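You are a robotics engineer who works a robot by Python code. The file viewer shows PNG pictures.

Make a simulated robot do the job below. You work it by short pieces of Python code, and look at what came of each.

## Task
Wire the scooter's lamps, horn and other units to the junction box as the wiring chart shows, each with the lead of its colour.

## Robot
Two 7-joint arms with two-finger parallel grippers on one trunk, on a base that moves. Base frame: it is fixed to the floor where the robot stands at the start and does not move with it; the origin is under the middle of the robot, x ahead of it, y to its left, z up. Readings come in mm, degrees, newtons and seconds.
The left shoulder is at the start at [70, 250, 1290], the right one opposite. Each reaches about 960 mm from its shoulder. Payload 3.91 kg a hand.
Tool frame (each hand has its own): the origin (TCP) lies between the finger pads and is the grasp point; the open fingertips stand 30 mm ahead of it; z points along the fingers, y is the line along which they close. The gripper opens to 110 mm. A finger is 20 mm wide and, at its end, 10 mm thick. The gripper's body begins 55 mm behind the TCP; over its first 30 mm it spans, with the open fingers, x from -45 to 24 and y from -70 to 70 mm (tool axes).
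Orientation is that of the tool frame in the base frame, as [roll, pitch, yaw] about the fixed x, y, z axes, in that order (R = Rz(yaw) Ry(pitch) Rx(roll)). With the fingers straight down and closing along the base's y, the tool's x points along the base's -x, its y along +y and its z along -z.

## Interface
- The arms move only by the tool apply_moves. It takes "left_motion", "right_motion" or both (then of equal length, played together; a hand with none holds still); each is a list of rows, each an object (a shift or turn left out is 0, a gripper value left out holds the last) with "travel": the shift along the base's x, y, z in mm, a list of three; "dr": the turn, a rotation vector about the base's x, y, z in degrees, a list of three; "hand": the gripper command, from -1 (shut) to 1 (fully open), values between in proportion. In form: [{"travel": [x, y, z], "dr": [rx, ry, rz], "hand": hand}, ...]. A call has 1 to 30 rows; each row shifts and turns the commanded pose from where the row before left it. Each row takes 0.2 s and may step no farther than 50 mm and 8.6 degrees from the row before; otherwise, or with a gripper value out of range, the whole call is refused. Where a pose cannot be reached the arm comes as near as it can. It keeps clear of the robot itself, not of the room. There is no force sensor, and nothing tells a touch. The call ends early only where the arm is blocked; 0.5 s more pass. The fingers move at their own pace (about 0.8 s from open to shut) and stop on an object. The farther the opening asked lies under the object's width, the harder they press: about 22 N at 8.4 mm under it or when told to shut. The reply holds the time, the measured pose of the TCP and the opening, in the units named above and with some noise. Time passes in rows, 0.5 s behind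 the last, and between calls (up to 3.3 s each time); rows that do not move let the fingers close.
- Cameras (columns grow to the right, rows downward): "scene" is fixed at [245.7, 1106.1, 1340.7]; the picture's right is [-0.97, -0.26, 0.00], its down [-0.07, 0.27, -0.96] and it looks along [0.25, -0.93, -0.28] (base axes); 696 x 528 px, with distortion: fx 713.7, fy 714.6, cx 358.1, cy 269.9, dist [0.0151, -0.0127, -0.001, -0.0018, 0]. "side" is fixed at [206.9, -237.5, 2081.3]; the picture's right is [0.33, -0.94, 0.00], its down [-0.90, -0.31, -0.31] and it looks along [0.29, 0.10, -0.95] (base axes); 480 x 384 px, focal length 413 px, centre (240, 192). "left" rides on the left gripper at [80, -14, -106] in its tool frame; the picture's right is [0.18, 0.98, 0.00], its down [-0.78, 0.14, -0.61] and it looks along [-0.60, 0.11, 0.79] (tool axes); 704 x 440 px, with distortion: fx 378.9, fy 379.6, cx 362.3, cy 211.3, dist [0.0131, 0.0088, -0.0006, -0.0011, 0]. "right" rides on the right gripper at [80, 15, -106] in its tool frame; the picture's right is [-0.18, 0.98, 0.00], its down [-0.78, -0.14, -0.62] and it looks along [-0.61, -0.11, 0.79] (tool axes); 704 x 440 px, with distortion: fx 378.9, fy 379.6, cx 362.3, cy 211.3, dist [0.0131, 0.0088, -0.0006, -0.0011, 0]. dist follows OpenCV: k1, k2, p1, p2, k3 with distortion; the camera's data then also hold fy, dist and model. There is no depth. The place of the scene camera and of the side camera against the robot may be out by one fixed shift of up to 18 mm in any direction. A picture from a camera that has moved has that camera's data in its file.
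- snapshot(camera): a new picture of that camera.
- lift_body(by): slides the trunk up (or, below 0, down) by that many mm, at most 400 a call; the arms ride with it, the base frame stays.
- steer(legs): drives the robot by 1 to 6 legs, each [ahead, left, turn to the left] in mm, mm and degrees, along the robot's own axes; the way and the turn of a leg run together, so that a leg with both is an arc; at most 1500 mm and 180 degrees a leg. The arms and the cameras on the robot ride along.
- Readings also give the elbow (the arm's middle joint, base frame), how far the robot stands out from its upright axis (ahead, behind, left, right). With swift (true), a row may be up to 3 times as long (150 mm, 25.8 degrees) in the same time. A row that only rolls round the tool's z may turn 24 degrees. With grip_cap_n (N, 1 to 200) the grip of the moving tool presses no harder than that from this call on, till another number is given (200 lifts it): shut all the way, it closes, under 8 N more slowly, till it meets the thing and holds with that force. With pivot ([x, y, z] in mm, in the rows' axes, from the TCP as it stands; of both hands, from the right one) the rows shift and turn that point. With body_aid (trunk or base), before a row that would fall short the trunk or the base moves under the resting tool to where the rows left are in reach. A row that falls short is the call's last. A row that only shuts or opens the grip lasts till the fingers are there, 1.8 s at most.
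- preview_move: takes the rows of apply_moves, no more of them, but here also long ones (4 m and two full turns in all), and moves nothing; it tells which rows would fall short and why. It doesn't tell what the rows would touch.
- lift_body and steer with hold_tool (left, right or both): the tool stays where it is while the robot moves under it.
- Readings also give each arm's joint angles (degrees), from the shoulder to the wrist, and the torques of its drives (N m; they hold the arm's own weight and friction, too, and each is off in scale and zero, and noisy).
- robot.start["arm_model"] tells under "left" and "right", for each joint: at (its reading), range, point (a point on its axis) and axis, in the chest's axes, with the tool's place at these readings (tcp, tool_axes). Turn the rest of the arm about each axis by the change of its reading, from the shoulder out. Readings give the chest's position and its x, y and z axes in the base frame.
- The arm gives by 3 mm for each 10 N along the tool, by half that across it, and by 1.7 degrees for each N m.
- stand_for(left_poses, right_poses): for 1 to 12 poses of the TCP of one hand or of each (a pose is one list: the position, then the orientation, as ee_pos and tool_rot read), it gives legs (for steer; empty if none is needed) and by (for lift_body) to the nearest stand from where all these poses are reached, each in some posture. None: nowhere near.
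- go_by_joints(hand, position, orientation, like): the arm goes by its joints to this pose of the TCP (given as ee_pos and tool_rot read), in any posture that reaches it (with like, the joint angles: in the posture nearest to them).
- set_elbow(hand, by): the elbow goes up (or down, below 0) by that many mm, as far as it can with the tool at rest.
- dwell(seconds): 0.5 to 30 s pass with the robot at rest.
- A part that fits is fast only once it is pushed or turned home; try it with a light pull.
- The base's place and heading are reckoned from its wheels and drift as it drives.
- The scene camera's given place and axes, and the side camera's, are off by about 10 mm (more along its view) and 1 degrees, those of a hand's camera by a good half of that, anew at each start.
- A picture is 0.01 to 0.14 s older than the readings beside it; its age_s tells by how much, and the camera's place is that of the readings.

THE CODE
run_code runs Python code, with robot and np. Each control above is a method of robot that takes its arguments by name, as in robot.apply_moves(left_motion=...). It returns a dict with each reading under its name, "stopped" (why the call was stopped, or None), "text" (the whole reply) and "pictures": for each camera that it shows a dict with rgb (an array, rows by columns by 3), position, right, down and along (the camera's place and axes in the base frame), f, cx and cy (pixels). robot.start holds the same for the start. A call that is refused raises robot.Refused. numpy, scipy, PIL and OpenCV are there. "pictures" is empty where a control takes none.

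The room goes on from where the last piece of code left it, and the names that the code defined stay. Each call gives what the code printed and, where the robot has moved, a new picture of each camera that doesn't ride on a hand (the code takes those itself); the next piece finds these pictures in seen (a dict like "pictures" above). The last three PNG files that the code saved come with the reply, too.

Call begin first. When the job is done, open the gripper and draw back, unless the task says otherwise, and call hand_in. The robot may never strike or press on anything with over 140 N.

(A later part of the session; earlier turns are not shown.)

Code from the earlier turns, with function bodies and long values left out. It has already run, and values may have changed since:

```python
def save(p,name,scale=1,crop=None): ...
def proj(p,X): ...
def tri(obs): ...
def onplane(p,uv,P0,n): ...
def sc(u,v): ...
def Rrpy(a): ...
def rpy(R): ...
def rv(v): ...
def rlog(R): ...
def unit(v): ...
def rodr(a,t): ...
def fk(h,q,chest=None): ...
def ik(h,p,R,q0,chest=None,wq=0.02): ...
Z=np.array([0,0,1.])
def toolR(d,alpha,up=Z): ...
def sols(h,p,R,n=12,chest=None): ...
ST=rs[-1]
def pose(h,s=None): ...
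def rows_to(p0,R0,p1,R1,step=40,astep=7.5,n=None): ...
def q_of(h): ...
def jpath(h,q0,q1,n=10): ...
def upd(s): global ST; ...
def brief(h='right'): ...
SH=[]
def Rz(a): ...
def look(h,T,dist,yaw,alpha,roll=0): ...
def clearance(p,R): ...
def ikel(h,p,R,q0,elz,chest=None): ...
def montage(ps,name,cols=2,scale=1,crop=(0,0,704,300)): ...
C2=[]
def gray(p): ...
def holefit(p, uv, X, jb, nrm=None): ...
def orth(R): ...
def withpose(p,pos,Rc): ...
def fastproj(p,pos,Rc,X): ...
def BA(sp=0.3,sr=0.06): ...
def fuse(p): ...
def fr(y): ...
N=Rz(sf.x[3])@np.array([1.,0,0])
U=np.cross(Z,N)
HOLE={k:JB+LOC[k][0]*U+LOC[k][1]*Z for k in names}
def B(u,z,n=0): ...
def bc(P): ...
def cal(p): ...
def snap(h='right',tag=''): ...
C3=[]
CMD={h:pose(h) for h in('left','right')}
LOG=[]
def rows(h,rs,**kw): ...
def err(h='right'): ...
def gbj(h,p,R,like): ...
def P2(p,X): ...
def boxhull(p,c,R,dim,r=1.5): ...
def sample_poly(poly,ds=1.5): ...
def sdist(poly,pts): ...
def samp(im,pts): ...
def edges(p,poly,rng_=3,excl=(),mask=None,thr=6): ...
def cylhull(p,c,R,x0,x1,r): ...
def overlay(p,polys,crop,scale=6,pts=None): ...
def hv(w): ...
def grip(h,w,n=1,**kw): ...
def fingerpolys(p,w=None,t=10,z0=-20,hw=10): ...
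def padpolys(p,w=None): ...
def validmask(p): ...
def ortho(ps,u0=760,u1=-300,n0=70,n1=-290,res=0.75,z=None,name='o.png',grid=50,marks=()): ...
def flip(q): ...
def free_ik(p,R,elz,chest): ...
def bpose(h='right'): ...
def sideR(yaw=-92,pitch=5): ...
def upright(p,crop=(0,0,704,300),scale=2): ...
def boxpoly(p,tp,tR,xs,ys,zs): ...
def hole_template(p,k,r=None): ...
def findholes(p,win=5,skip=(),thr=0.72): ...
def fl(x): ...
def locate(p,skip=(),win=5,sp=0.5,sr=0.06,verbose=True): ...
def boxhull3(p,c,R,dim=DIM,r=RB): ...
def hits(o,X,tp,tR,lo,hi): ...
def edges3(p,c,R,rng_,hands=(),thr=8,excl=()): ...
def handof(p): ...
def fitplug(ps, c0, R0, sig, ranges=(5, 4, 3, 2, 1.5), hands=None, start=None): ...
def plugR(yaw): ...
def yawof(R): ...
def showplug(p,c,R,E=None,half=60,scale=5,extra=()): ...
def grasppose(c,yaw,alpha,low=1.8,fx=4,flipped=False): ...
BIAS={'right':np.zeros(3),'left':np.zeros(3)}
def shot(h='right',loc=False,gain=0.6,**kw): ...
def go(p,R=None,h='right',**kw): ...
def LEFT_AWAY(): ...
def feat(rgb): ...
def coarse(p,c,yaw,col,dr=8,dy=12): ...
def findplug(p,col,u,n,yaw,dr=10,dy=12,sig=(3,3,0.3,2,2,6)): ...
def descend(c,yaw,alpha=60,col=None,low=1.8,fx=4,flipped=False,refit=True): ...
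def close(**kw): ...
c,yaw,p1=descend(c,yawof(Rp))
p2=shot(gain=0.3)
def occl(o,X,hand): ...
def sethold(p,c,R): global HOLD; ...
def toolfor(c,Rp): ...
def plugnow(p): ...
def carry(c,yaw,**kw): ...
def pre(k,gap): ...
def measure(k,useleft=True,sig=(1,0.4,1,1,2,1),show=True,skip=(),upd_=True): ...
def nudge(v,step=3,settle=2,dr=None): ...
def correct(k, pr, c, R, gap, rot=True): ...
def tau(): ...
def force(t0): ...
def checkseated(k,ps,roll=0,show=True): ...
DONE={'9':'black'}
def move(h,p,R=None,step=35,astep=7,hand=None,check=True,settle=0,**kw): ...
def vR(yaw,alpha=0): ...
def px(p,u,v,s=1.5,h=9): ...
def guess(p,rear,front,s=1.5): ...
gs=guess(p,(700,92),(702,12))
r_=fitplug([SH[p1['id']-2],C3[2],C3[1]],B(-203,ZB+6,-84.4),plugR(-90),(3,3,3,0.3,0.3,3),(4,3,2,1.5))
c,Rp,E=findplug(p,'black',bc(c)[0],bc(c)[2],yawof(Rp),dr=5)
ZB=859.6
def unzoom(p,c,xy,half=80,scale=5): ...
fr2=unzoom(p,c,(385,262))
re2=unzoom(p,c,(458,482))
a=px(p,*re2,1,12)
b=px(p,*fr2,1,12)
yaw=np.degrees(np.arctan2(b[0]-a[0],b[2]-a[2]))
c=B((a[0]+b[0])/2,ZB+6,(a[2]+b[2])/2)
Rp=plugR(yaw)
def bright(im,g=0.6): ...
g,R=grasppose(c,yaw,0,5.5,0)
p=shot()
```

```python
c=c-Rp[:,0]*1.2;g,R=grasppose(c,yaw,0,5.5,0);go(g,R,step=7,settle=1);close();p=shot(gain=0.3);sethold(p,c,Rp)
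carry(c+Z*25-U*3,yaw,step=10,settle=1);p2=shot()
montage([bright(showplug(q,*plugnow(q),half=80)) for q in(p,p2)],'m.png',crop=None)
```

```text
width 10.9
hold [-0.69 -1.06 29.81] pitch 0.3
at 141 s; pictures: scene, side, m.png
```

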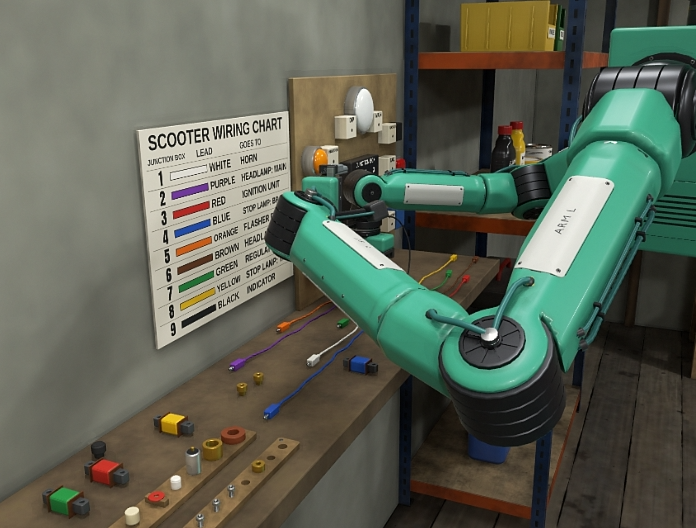

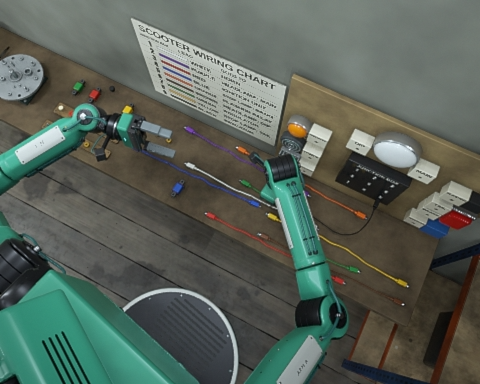

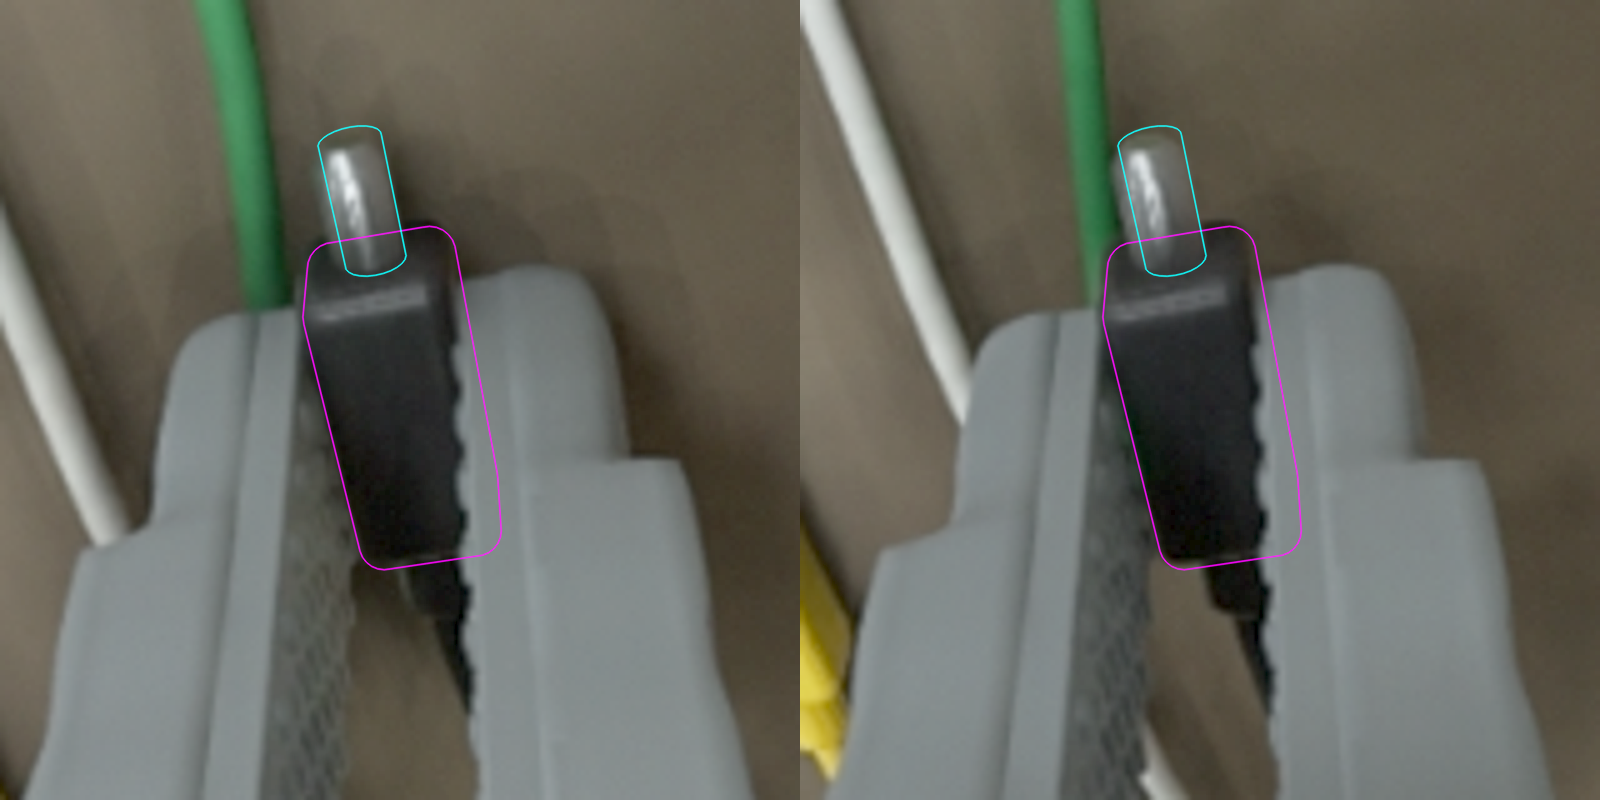

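```python
for (u,z,n,yw) in[(185,935,-135,110),(90,975,-200,145),(-48,985,-225,185),(-150,950,-180,230),(-205,905,-110,262)]:
    carry(B(u,z,n),yw,step=25,astep=6);bpose()
p=shot();save(p,'a.png',1.5)
```

```text
right cmd(u,z,n) [ 182.7  965.2 -136.1] err [-0.   2.6 -1.3  0.1  0.   0.3] w 10.9 q [  59.   16.  -66.   86.   59. -100.  119.] elb [ -82. 1098. -390.]
right cmd(u,z,n) [  87.2 1005.2 -201.2] err [ 2.1  1.8 -1.7  0.2  0.4  0.2] w 10.9 q [  61.   33.  -66.  103.   68. -102.   86.] elb [-182. 1128. -446.]
right cmd(u,z,n) [ -51.3 1015.2 -225.9] err [-0.2  2.8 -1.1  0.1  0.1  0.2] w 10.9 q [ 62.  50. -66. 105.  74. -96.  33.] elb [-257. 1175. -528.]
ELBOW NEAR POST [-266.65 1182.3  -529.61]
right cmd(u,z,n) [-153.4  980.2 -180.3] err [-0.1  3.1 -0.6 -0.3  0.   0.1] w 10.9 q [ 64.  52. -70.  88.  74. -89. -28.] elb [-267. 1182. -530.]
ELBOW NEAR POST [-228.22 1173.6  -480.36]
right cmd(u,z,n) [-208.2  935.2 -109.9] err [ 0.5  3.5 -1.7 -0.4  0.2  0.2] w 10.9 q [ 66.  42. -72.  64.  73. -84. -74.] elb [-228. 1174. -480.]
at 150 s; pictures: scene, side, a.png
```

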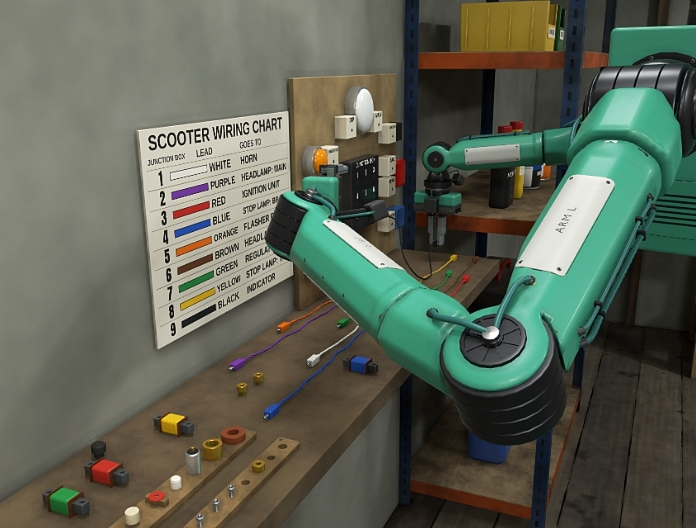

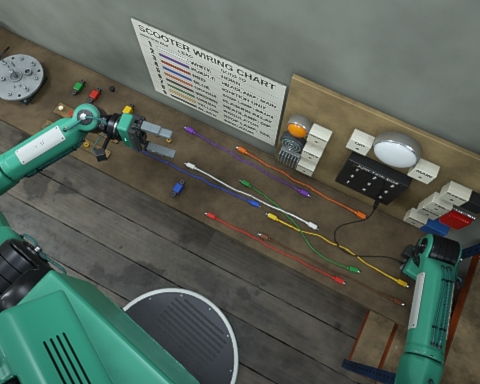

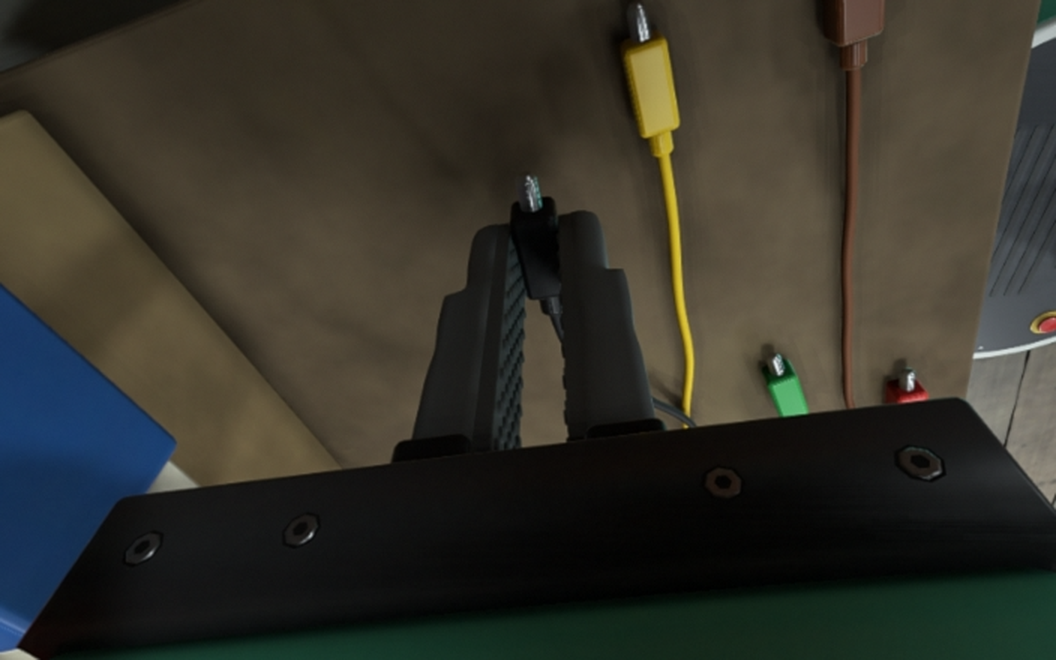

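```python
carry(B(-215,880,-100),270,step=15);carry(B(-215,ZB+6.6,-100),270,step=6,settle=1)
grip('right',26);nudge(Z*40,step=20,settle=0);bpose()
move('right',B(-140,990,-200),vR(-70,25));bpose()
move('right',B(-70,1020,-200),vR(-30,45),hand=1);bpose()
def survey(us=(-90,60,210),name='o.png',n=-130,h=330,**kw):
    ps=[]
    for u in us:
        p,R=look('right',B(u,860,n),h,-10,42,0);move('right',p,R,hand=1,settle=1);ps.append(shot())
    ortho(ps,name=name,**kw);return ps
ps=survey(u0=520,u1=-300,res=0.6);bpose()
```

```text
ELBOW NEAR POST [-224.8  1174.9  -471.55]
right cmd(u,z,n) [-218.8  936.6 -100. ] err [ 0.1  2.7 -2.2 -0.1  0.2  0.1] w 26.0 q [ 68.  42. -73.  60.  74. -83. -85.] elb [-225. 1175. -472.]
ELBOW NEAR POST [-273.32 1203.5  -532.64]
right cmd(u,z,n) [-140.  990. -200.] err [ 0.8  3.  -2.5 -0.6 -0.1  0.1] w 26.0 q [ 70.  53. -83. 104.  52. -92. -71.] elb [-273. 1204. -533.]
right cmd(u,z,n) [ -70. 1020. -200.] err [-0.1  3.6 -2.4 -0.2  0.1  0.2] w 109.7 q [ 71.  56. -90. 121.  27. -80. -88.] elb [-280. 1212. -551.]
ELBOW NEAR POST [-248.96 1210.4  -487.32]
right cmd(u,z,n) [ 213.7 1042.4 -215. ] err [ 1.5  2.7 -2.4 -0.2  0.3  0.2] w 109.7 q [ 74.  23. -92. 122.  31. -96. -85.] elb [-131. 1181. -378.]
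at 161 s; pictures: scene, side, o.png
```

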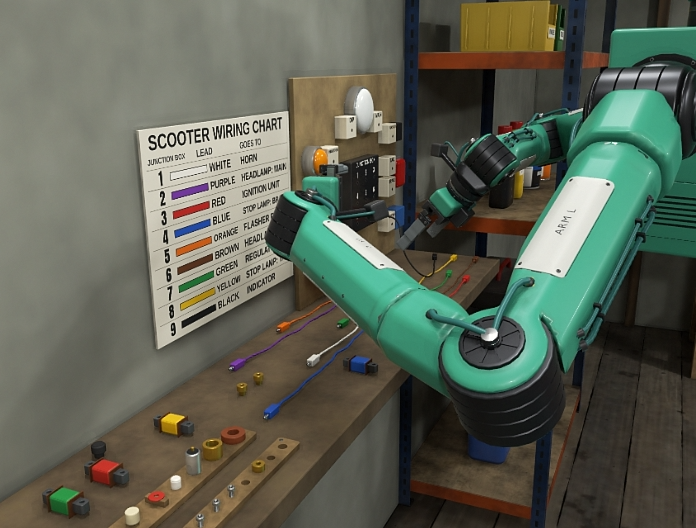

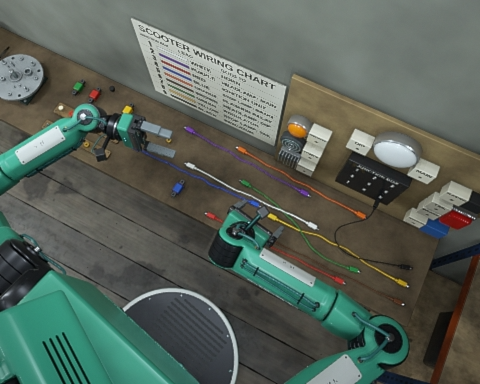

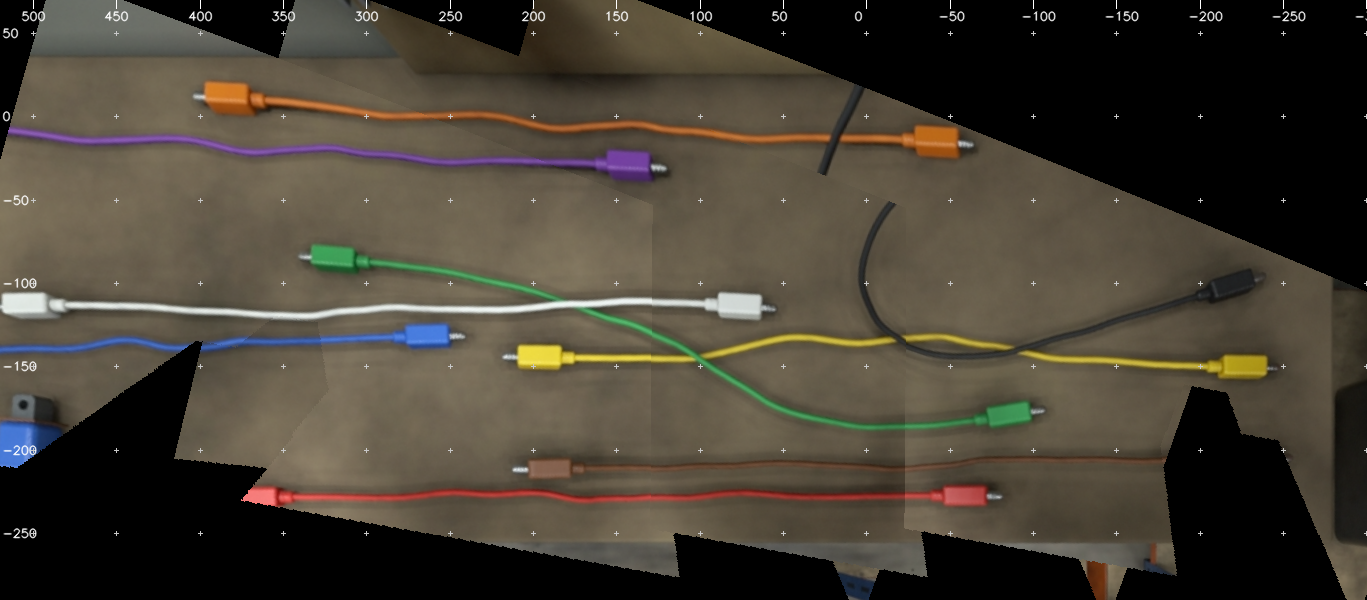

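```python
def jcheck(q1,h='right',n=8):
    q0=q_of(h)
    for t in np.linspace(0,1,n+1):
        a,b,P,_=fk(h,q0+(q1-q0)*t);cl=clearance(a,b);print('tcp',bc(a).round(0),'clear(face,bench)',np.round(cl),'elb',bc(P[3]).round(0))
move('right',B(200,1000,-190),vR(10,55),hand=hv(22));bpose()
pT,RT=B(270,985,-140),vR(88,60)
q,e=ikel('right',pT,RT,np.array([45,30,-60,100,-50,45,-85.]),1110);print(q,e);jcheck(q)
p0,R0_=CMD['right'];print(robot.preview_move(right_motion=[{'travel':(pT-p0).tolist(),'dr':rlog(RT@R0_.T).tolist()}])['text'])
```

```text
right cmd(u,z,n) [ 200. 1000. -190.] err [-0.   3.  -2.1 -0.1  0.2  0. ] w 22.2 q [  71.   32. -101.  122.   10.  -70.  -94.] elb [-183. 1171. -420.]
[ 59.94  26.06 -76.72  84.96 -64.31  49.13 -65.61] 1.0726967763383804e-05
tcp [ 206. 1001. -193.] clear(face,bench) [152. 115.] elb [-178. 1175. -421.]
tcp [ 242. 1029. -157.] clear(face,bench) [107. 140.] elb [-173. 1167. -420.]
tcp [ 272. 1057. -134.] clear(face,bench) [ 75. 156.] elb [-168. 1159. -419.]
tcp [ 296. 1077. -124.] clear(face,bench) [ 57. 170.] elb [-164. 1150. -419.]
tcp [ 311. 1084. -122.] clear(face,bench) [ 51. 178.] elb [-159. 1142. -419.]
tcp [ 318. 1077. -125.] clear(face,bench) [ 53. 177.] elb [-154. 1134. -419.]
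tcp [ 315. 1056. -131.] clear(face,bench) [ 59. 160.] elb [-149. 1126. -420.]
tcp [ 299. 1024. -136.] clear(face,bench) [ 66. 137.] elb [-145. 1118. -421.]
tcp [ 270.  985. -140.] clear(face,bench) [ 71. 101.] elb [-140. 1110. -422.]
every row is in reach
at 163 s; pictures: scene, side
```

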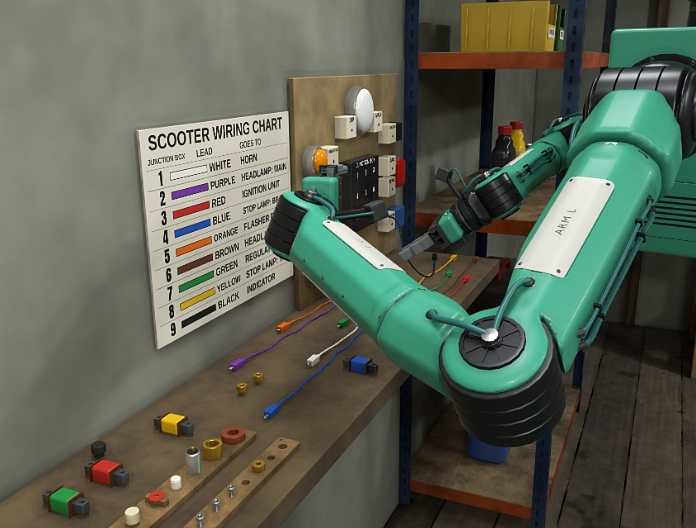

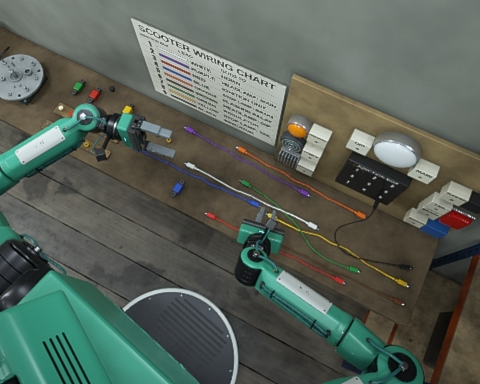

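```python
move('right',pT,RT,astep=5);bpose()
def hover(col,u,n,yaw,alpha=60,dr=8,dy=12,hh=35,fx=4,flipped=False,w=22,**kw):
    g,R=grasppose(B(u,ZB+6,n),yaw,alpha,1.5,fx,flipped);back=(Rz(yaw)@N)*(-15 if alpha>30 else 0)
    go(g+Z*hh+back,R,settle=1,hand=hv(w),**kw);bpose();p=shot(gain=0.7);c,Rp,E=findplug(p,col,u,n,yaw,dr,dy)
    save(bright(showplug(p,c,Rp,E,half=110,scale=4),0.75),'b.png');return c,yawof(Rp)
c,yaw=hover('green',320,-85,88)
```

```text
right cmd(u,z,n) [ 270.  985. -140.] err [ 3.5  2.  -0.6  0.  -0.3  0.3] w 22.2 q [  96.   17. -132.   85.   16.   32. -118.] elb [-102. 1312. -346.]
right cmd(u,z,n) [279.7 921.7 -87.2] err [ 1.6  2.4 -0.6 -0.  -0.2  0.2] w 22.2 q [  86.   10. -130.   66.   13.   40. -117.] elb [ -57. 1250. -329.]
plug [319.1 865.5 -85.1] yaw 85.3 d [-0.  -0.7 -0.1  0.1  0.2  1.3] (94, 0.14, 0.9)
at 168 s; pictures: scene, side, b.png
```

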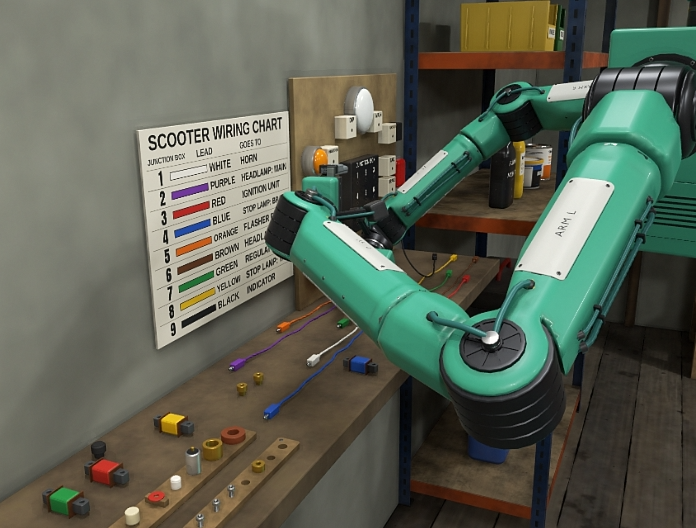

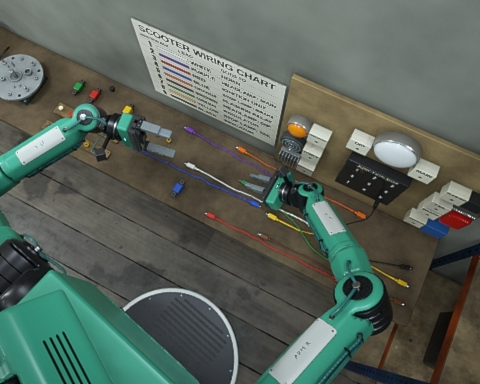

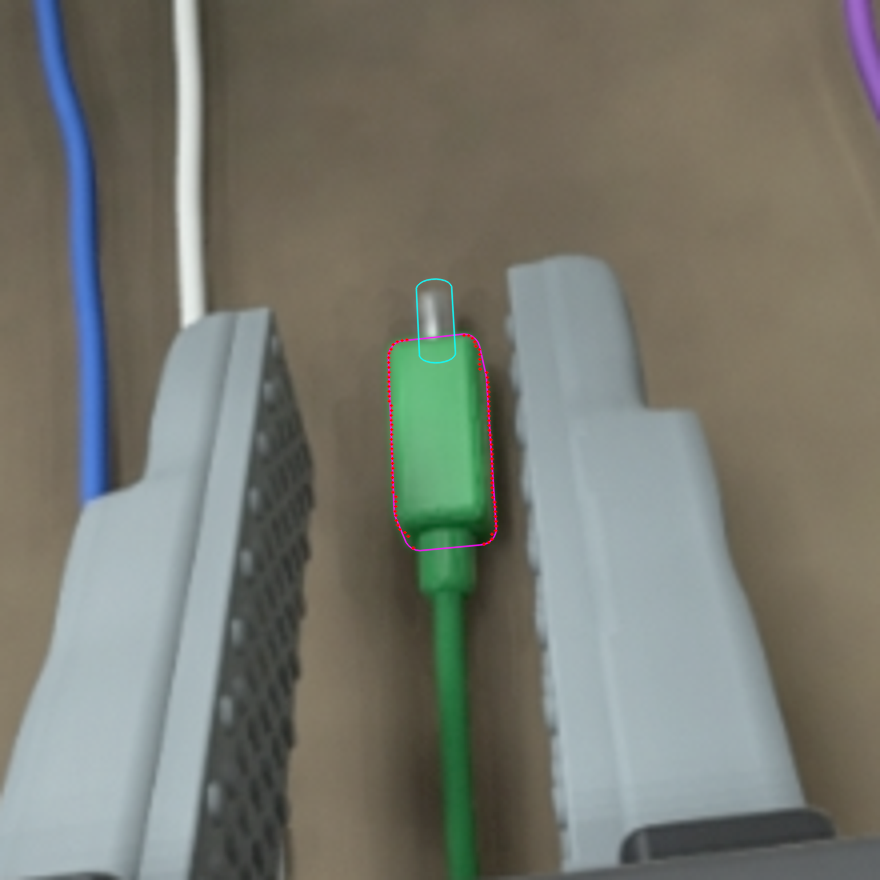

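```python
def pick(c,yaw,alpha=60,low=1.8,fx=3,flipped=False,refit=True):
    c,yaw,p1=descend(c,yaw,alpha,low=low,fx=fx,flipped=flipped,refit=refit)
    close();p2=shot(gain=0.3)
    c2,R2,d,E,st=fitplug([p2],c,plugR(yaw),(1.5,1.5,0.4,1,2,2),(3.5,2.5,2,1.5));print('in hand',d.round(1),st)
    sethold(p2,c2,R2);save(bright(showplug(p2,c2,R2,E[0],half=70),0.75),'b.png')
    assert 10<ST['right_gripper_width']<12.5,'bad grip'
    return c2,yaw
c,yaw=pick(c,yaw)
carry(c+Z*20-U*4,yaw,step=10)
carry(B(280,915,-90),70,step=20,astep=5);bpose()
carry(B(215,945,-85),30,step=20,astep=5);bpose()
carry(pre('reg',25),0,step=20,astep=5,settle=1);bpose()
shot(loc=True,gain=1)
move('left',B(440,1010,-110),sideR(-92,10),settle=1);bpose('left')
carry(pre('reg',7),0,step=10,settle=2)
pr,ps,c,R=measure('reg');save(upright(ps[1]),'a.png')
```

```text
refit [-0.2 -0.   0.1 -1.1  0.3 -0.7] (111, 0.13, 0.9)
at grasp: off [ 1.1 -1.2  0.7]
width 11.0
in hand [ 0.2 -0.1  0.   0.   0.3 -1.4] (42, 0.24, 0.86)
hold [-5.18  0.33 29.97] pitch 60.3
right cmd(u,z,n) [ 255.3  934.7 -100.6] err [ 1.7  2.2 -1.2 -0.2 -0.1  0. ] w 11.0 q [  85.   21. -124.   83.   16.   16. -116.] elb [-121. 1246. -360.]
right cmd(u,z,n) [ 201.   964.7 -107.6] err [-0.4  0.3  0.3 -0.2 -0.   0.4] w 11.0 q [  67.   34.  -96.  104.   10.  -34. -113.] elb [-186. 1154. -439.]
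right cmd(u,z,n) [167.8 973.3 -73.5] err [ 0.1  2.4 -0.6 -0.2  0.1  0.2] w 11.0 q [ 61.  27. -88. 101.   2. -64. -99.] elb [-152. 1116. -424.]
locate {'reg': 0.0} shift [ 0.03  0.03  0.02  0.   -0.    0.  ]
left cmd(u,z,n) [ 440. 1010. -110.] err [ 0.6 -1.3 -0.7  0.   0.2  0.4] w 109.8 q [  19.   43.  -22.   94.  -59.   62. -167.] elb [ 802. 1015. -431.]
reg: tip off u 0.78 z 0.75 n -5.68 | yaw 1.0 pitch 0.3 | d [-0.1 -0.   0.3  0.4 -0.2  0.8] (80, 0.19, 0.86) [61, 19] holes [1, 6]
at 181 s; pictures: scene, side, b.png, m.png, a.png
```

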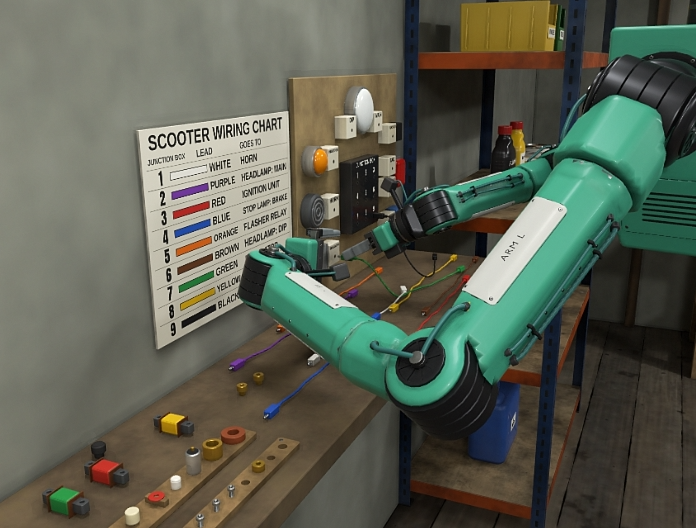

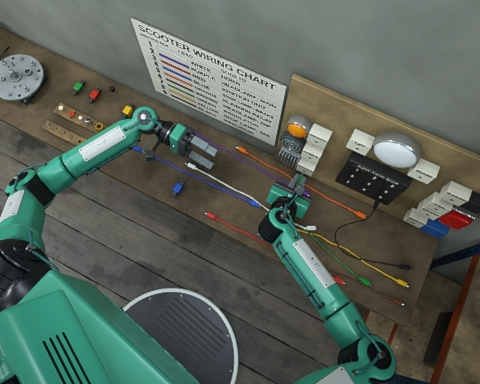

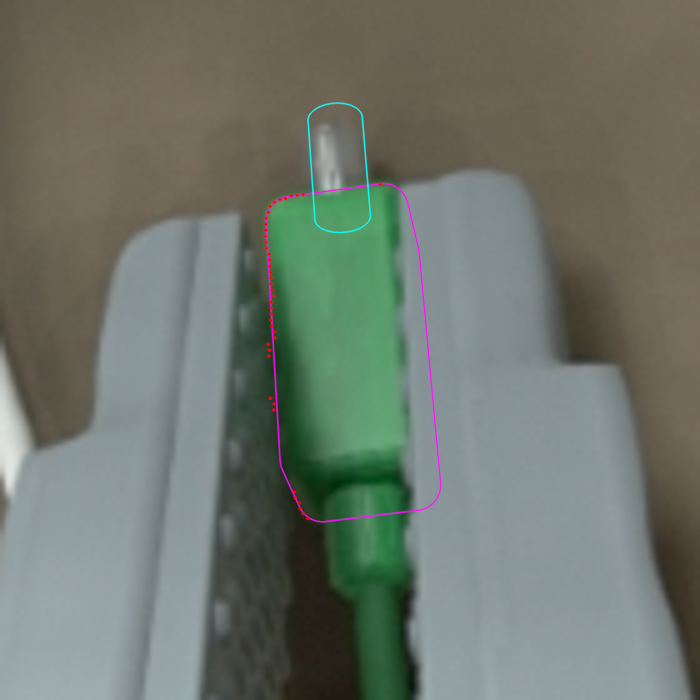

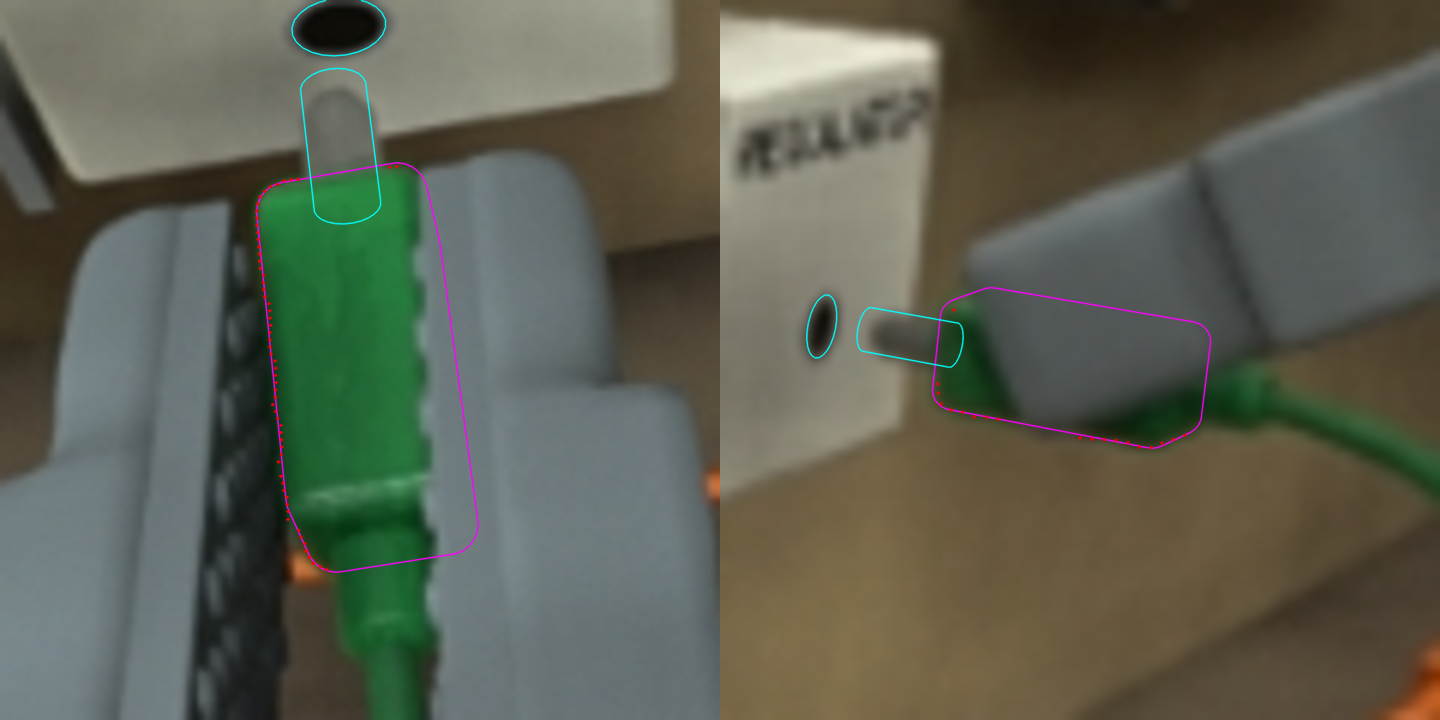

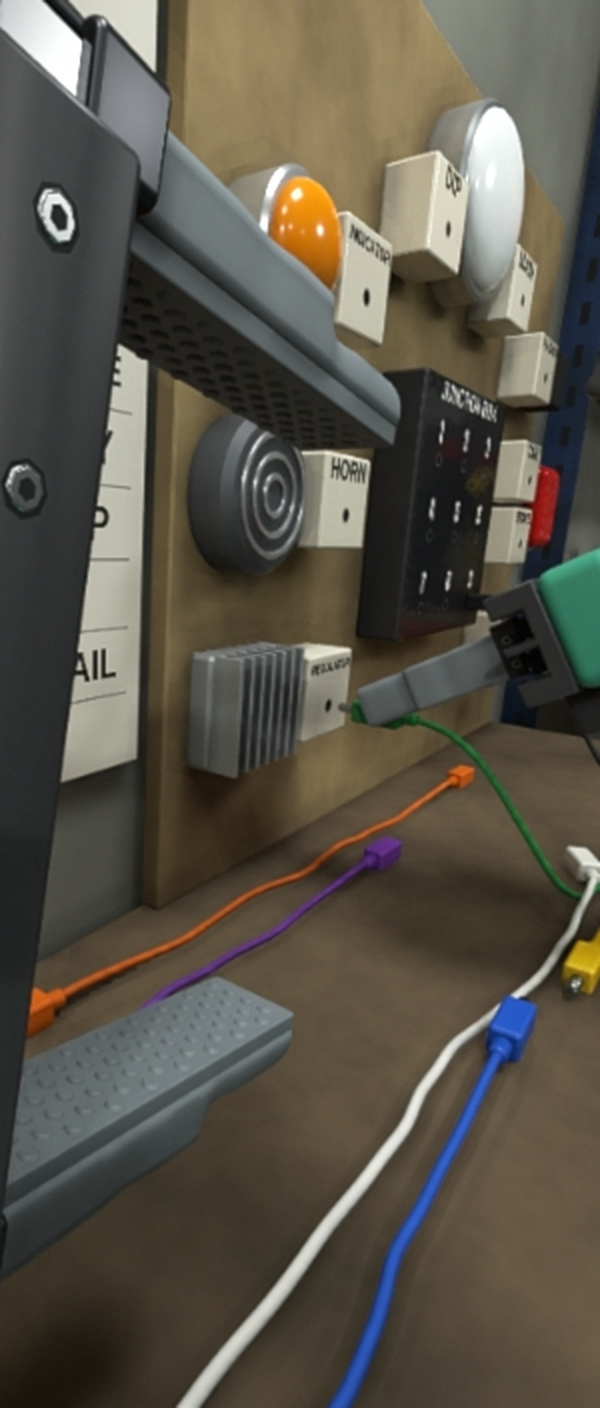

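```python
def tipoff(k,c,R):
    o=c+23*R[:,0]-HOLE[k];return np.array([o@U,o[2],o@N])
def insert(k,pr,c,R,useleft=True,skip=()):
    sk=tuple(DONE)+tuple(skip)
    M=lambda show=False,sk2=():measure(k,useleft,show=show,skip=sk+tuple(sk2))
    sethold(pr,c,R)
    for i in range(4):
        o=tipoff(k,c,R)
        if np.hypot(o[0],o[1])<0.55 and i>0: break
        if i==0: correct(k,pr,c,R,3.5)
        else: nudge(-0.7*(o[0]*U+o[1]*Z))
        pr,ps,c,R=M()
    o=tipoff(k,c,R);assert np.hypot(o[0],o[1])<0.9 and -6<o[2]<-1.5,'not aligned'
    t0=tau();at=o[2]
    nudge(N*(5-at),step=2);at=5;pr,ps,c,R=M(sk2=(k,));o=tipoff(k,c,R);print('   F',force(t0))
    if o[2]<1.8:
        M(True);nudge(-N*9);raise RuntimeError('did not enter')
    nudge(N*9.5,step=1.6);at=14.5;pr,ps,c,R=M(sk2=(k,));o=tipoff(k,c,R);print('   F',force(t0))
    nudge(N*2,step=1);at+=2;pr,ps,c,R=M(sk2=(k,));o2=tipoff(k,c,R);F=force(t0);print('   F',F)
    if o2[2]<9.0:
        nudge(N*2.5,step=1);at+=2.5;pr,ps,c,R=M(sk2=(k,));o2=tipoff(k,c,R);print('   F',force(t0))
    nudge(-N*(at-7.5),step=2.5);pr,ps,c,R=M(sk2=(k,));o3=tipoff(k,c,R);print('   pull F',force(t0))
    nudge(N*6,step=2);pr,ps,c,R=M(True,sk2=(k,));o4=tipoff(k,c,R);print('   F',force(t0))
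    nudge(-N*2.5,settle=0)
    return o4[2]
def release(k,col,useleft=True):
    DONE[k]=col
    grip('right',21);nudge(-N*12+Z*14,step=8,settle=0);nudge(-N*25+Z*12,step=15)
    ps=[shot(loc=True,gain=0.8,skip=tuple(DONE),verbose=False)]
    if useleft: ps.append(shot('left',loc=True,skip=tuple(DONE),verbose=False));save(upright(ps[1]),'a.png')
    montage([bright(i,0.8) for i in checkseated(k,ps)],'m.png',crop=None)
dep=insert('reg',pr,c,R)
if dep>9: release('reg','green')
```

```text
hold [-4.93  0.61 29.73] pitch 60.1
reg: tip off u 0.57 z -0.48 n -3.87 | yaw 0.2 pitch 0.4 | d [ 0.1  0.  -0.3  0.2 -0.2  1. ] (79, 0.14, 0.92) [60, 19] holes [1, 6]
reg: tip off u 0.42 z -0.44 n -4.08 | yaw 0.1 pitch 0.8 | d [ 0.1  0.  -0.3  0.4 -0.6  1. ] (77, 0.14, 0.94) [58, 19] holes [1, 5]
reg: tip off u -0.82 z 0.41 n -4.27 | yaw -0.0 pitch 0.3 | d [ 0.5  0.1 -1.   0.3 -0.1  0.9] (79, 0.18, 0.97) [59, 20] holes [1, 5]
reg: tip off u 0.44 z 0.43 n -4.21 | yaw 0.1 pitch 0.6 | d [ 0.3  0.1 -0.5  0.3 -0.4  0.9] (79, 0.18, 0.92) [59, 20] holes [1, 6]
reg: tip off u 0.63 z -0.17 n 2.74 | yaw 0.0 pitch 0.3 | d [-0.4 -0.2  0.7 -0.6 -0.5  1. ] (75, 0.17, 0.95) [60, 15] holes [0, 5]
   F [ 0.9 -1.3  6.1]
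reg: tip off u 0.11 z -0.07 n 9.54 | yaw -0.5 pitch -0.0 | d [ 0.1 -0.1 -0.2 -0.8 -0.4  0.6] (80, 0.18, 0.96) [62, 18] holes [0, 5]
   F [ 2.5 -1.3 11.9]
reg: tip off u 0.04 z -0.18 n 9.02 | yaw -0.3 pitch -0.4 | d [ 0.3 -0.1 -0.5 -0.5 -0.1  0.7] (79, 0.18, 0.92) [61, 18] holes [0, 5]
   F [ 2.9 -2.1 18. ]
move err right [ 2.1  3.7  0.1 -0.3 -0.1  0.3]
reg: tip off u -0.24 z -0.06 n 9.74 | yaw -0.2 pitch 0.8 | d [ 0.3 -0.1 -0.6 -0.6 -0.6  0.6] (77, 0.17, 0.92) [60, 17] holes [0, 4]
   pull F [ 2.1 -0.5 -0.7]
reg: tip off u 0.16 z -0.16 n 9.08 | yaw -0.2 pitch 0.1 | d [ 0.  -0.1 -0.2 -0.7 -0.3  0.6] (77, 0.17, 0.92) [60, 17] holes [0, 5]
   F [ 1.5 -1.7 10.3]
reg seat gap 0.14 d [-0.1  1.3 -0.3  0.6 -0.6 -0.7] (140, 0.17, 0.93)
at 194 s; pictures: scene, side, a.png, m.png
```

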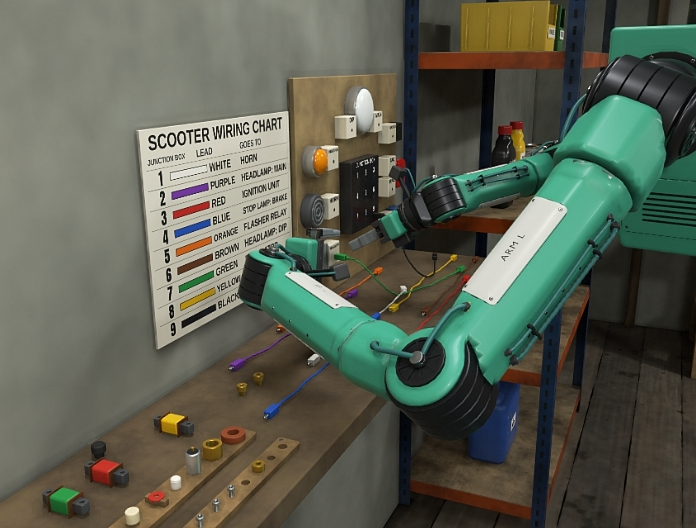

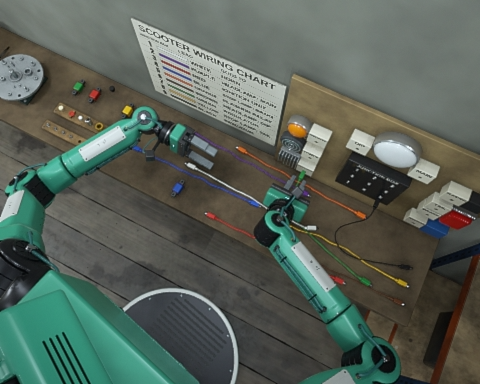

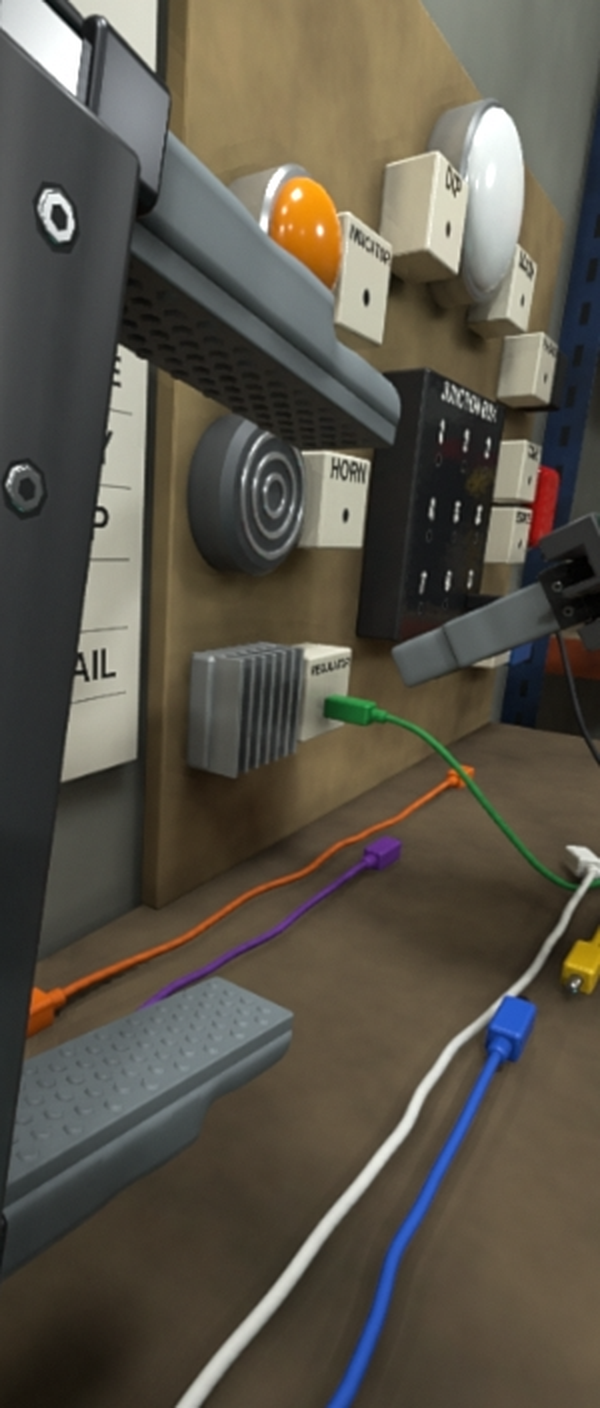

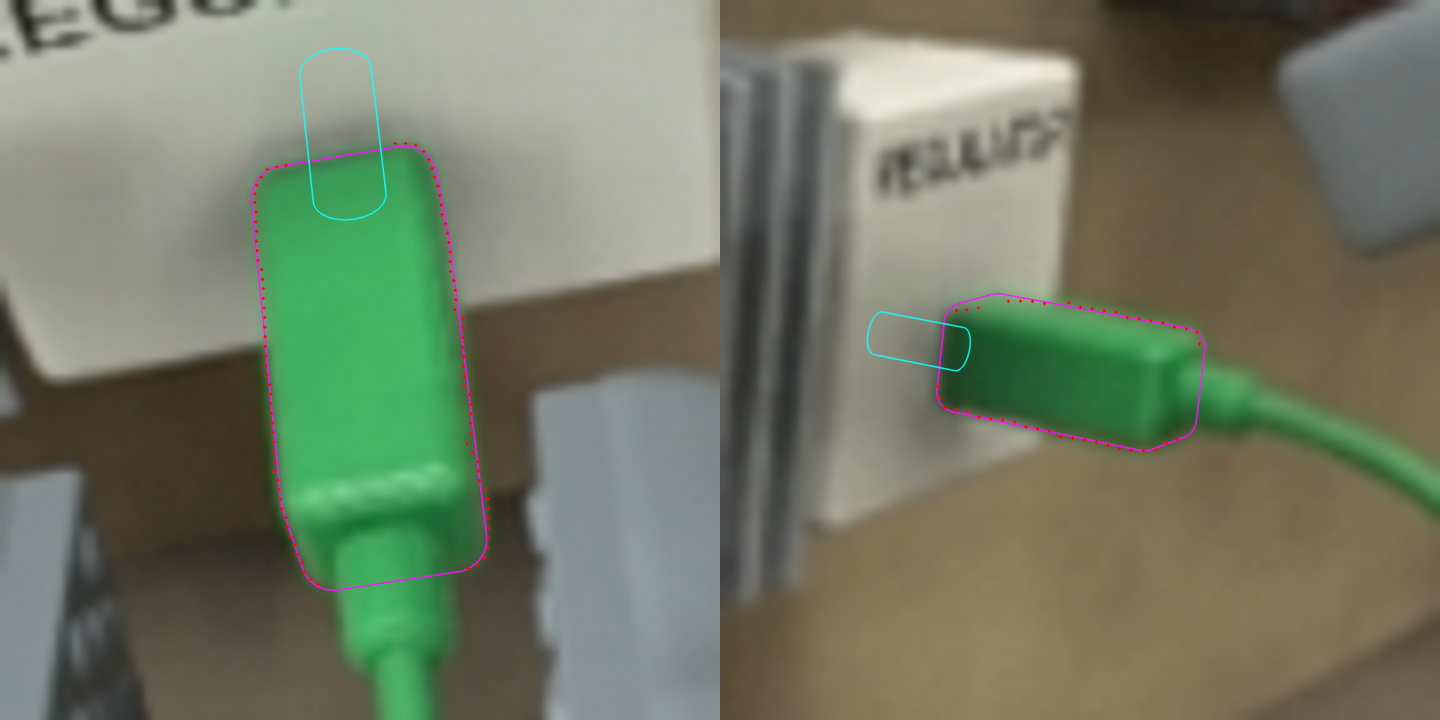

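```python
move('right',B(170,1040,-190),vR(0,50));LEFT_AWAY()
upd(robot.set_elbow(hand='right',by=-60));bpose()
ps=survey(us=(200,50,-90),u0=520,u1=-300,res=0.6);bpose()
```

```text
right cmd(u,z,n) [ 170. 1040. -190.] err [ 0.2  3.9 -1.5 -0.4  0.2 -0. ] w 21.0 q [  54.   31.  -74.  124.   15.  -86. -111.] elb [-164. 1085. -460.]
right cmd(u,z,n) [ -86.3 1042.4 -215. ] err [ 1.   5.6 -1.1 -0.4  0.1 -0.2] w 110.1 q [  49.   63.  -60.  124.   36.  -69. -121.] elb [-295. 1172. -624.]
at 203 s; pictures: scene, side, o.png
```

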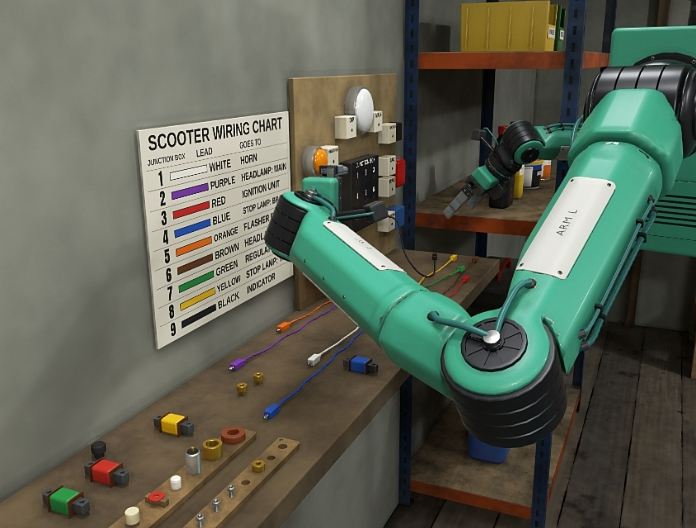

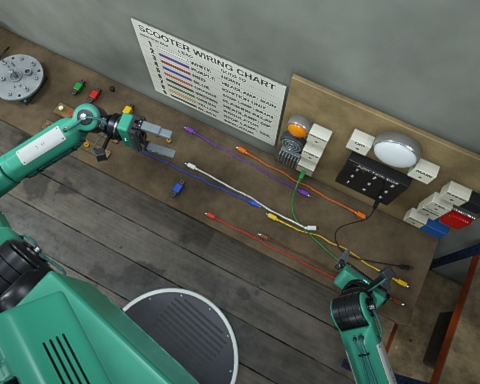

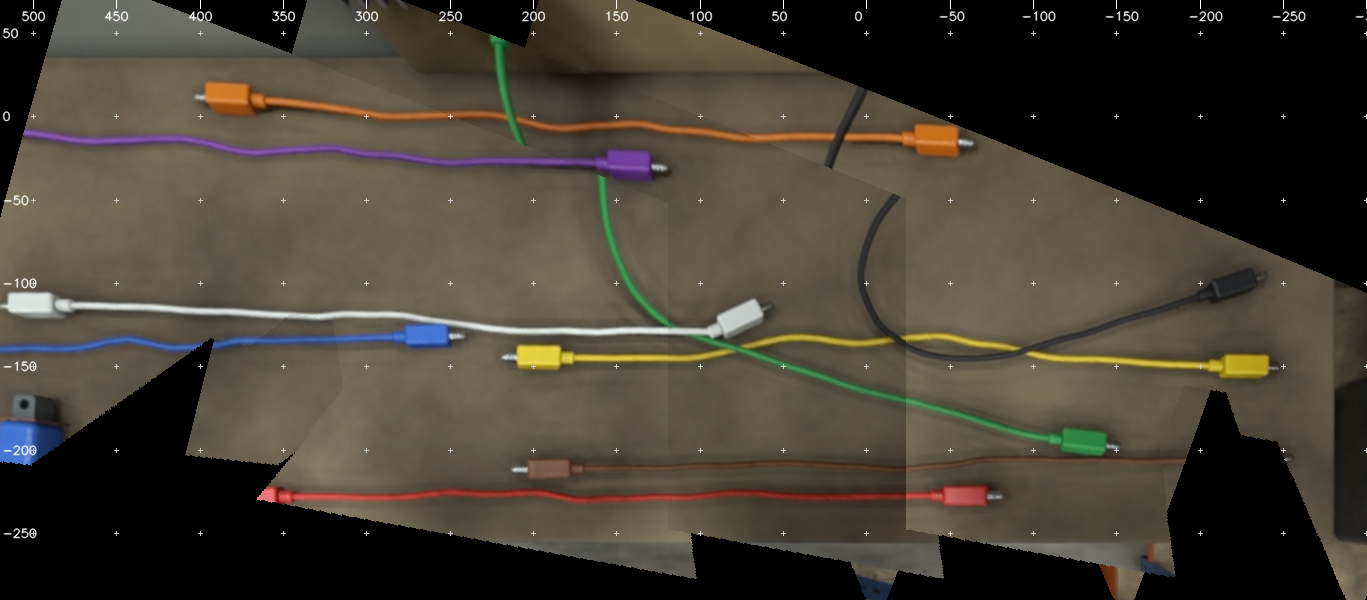

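```python
ch=(np.array(ST['chest position']),np.array(ST['chest axes']).T)
for (u,n,yw) in[(130,-178,-60),(130,-178,-45),(130,-178,-30),(-130,-180,-90),(260,-178,-40)]:
    g,R=grasppose(B(u,ZB+6,n),yw,60);print(u,n,yw,[flip(free_ik(g,R,ez,ch))[4:].round(0).tolist() for ez in(960,1040,1120,1200)])
move('right',B(20,1010,-200),vR(-90,0),hand=hv(24));bpose()
move('right',B(80,990,-190),vR(-180,0));bpose()
move('right',B(90,970,-160),vR(-245,0));bpose()
c,yaw=hover('white',76,-120,-65,alpha=0,fx=0,flipped=True,hh=35)
```

```text
130 -178 -60 [[-87.0, -65.0, -113.0], [-106.0, -46.0, -110.0], [24.0, -115.0, -44.0], [-171.0, -24.0, -69.0]]
130 -178 -45 [[-26.0, -104.0, -88.0], [-5.0, -109.0, -69.0], [14.0, -108.0, -52.0], [30.0, -102.0, -36.0]]
130 -178 -30 [[-56.0, -39.0, -155.0], [-11.0, -97.0, -77.0], [3.0, -98.0, -61.0], [17.0, -95.0, -44.0]]
-130 -180 -90 [[-30.0, -111.0, -85.0], [0.0, -116.0, -64.0], [25.0, -112.0, -47.0], [46.0, -103.0, -33.0]]
260 -178 -40 [[-83.0, -60.0, -118.0], [-103.0, -40.0, -117.0], [-128.0, -26.0, -104.0], [38.0, -102.0, -36.0]]
right cmd(u,z,n) [  20. 1010. -200.] err [ 0.6  2.8 -1.   0.   0.2  0.4] w 24.1 q [  59.   39.  -62.  103.   68. -102.  -47.] elb [-215. 1131. -480.]
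right cmd(u,z,n) [  80.  990. -190.] err [ 0.8  4.1 -1.9 -0.  -0.1  0.3] w 24.1 q [  59.   32.  -65.  101.   65. -101.   48.] elb [-179. 1118. -447.]
right cmd(u,z,n) [  90.  970. -160.] err [ 1.9  3.1 -1.6  0.2  0.1  0.1] w 24.1 q [  56.   27.  -61.   94.   60. -102.  109.] elb [-147. 1093. -437.]
right cmd(u,z,n) [  70.3  926.7 -121. ] err [ 0.8  3.8 -2.5  0.3  0.2  0.2] w 21.8 q [ 55.  24. -62.  83.  57. -96. 101.] elb [-131. 1084. -428.]
plug [  73.7  865.6 -120.4] yaw -62.3 d [ 0.1  0.4  0.  -0.5  0.5 -1.3] (108, 0.18, 0.8)
at 213 s; pictures: scene, side, b.png
```

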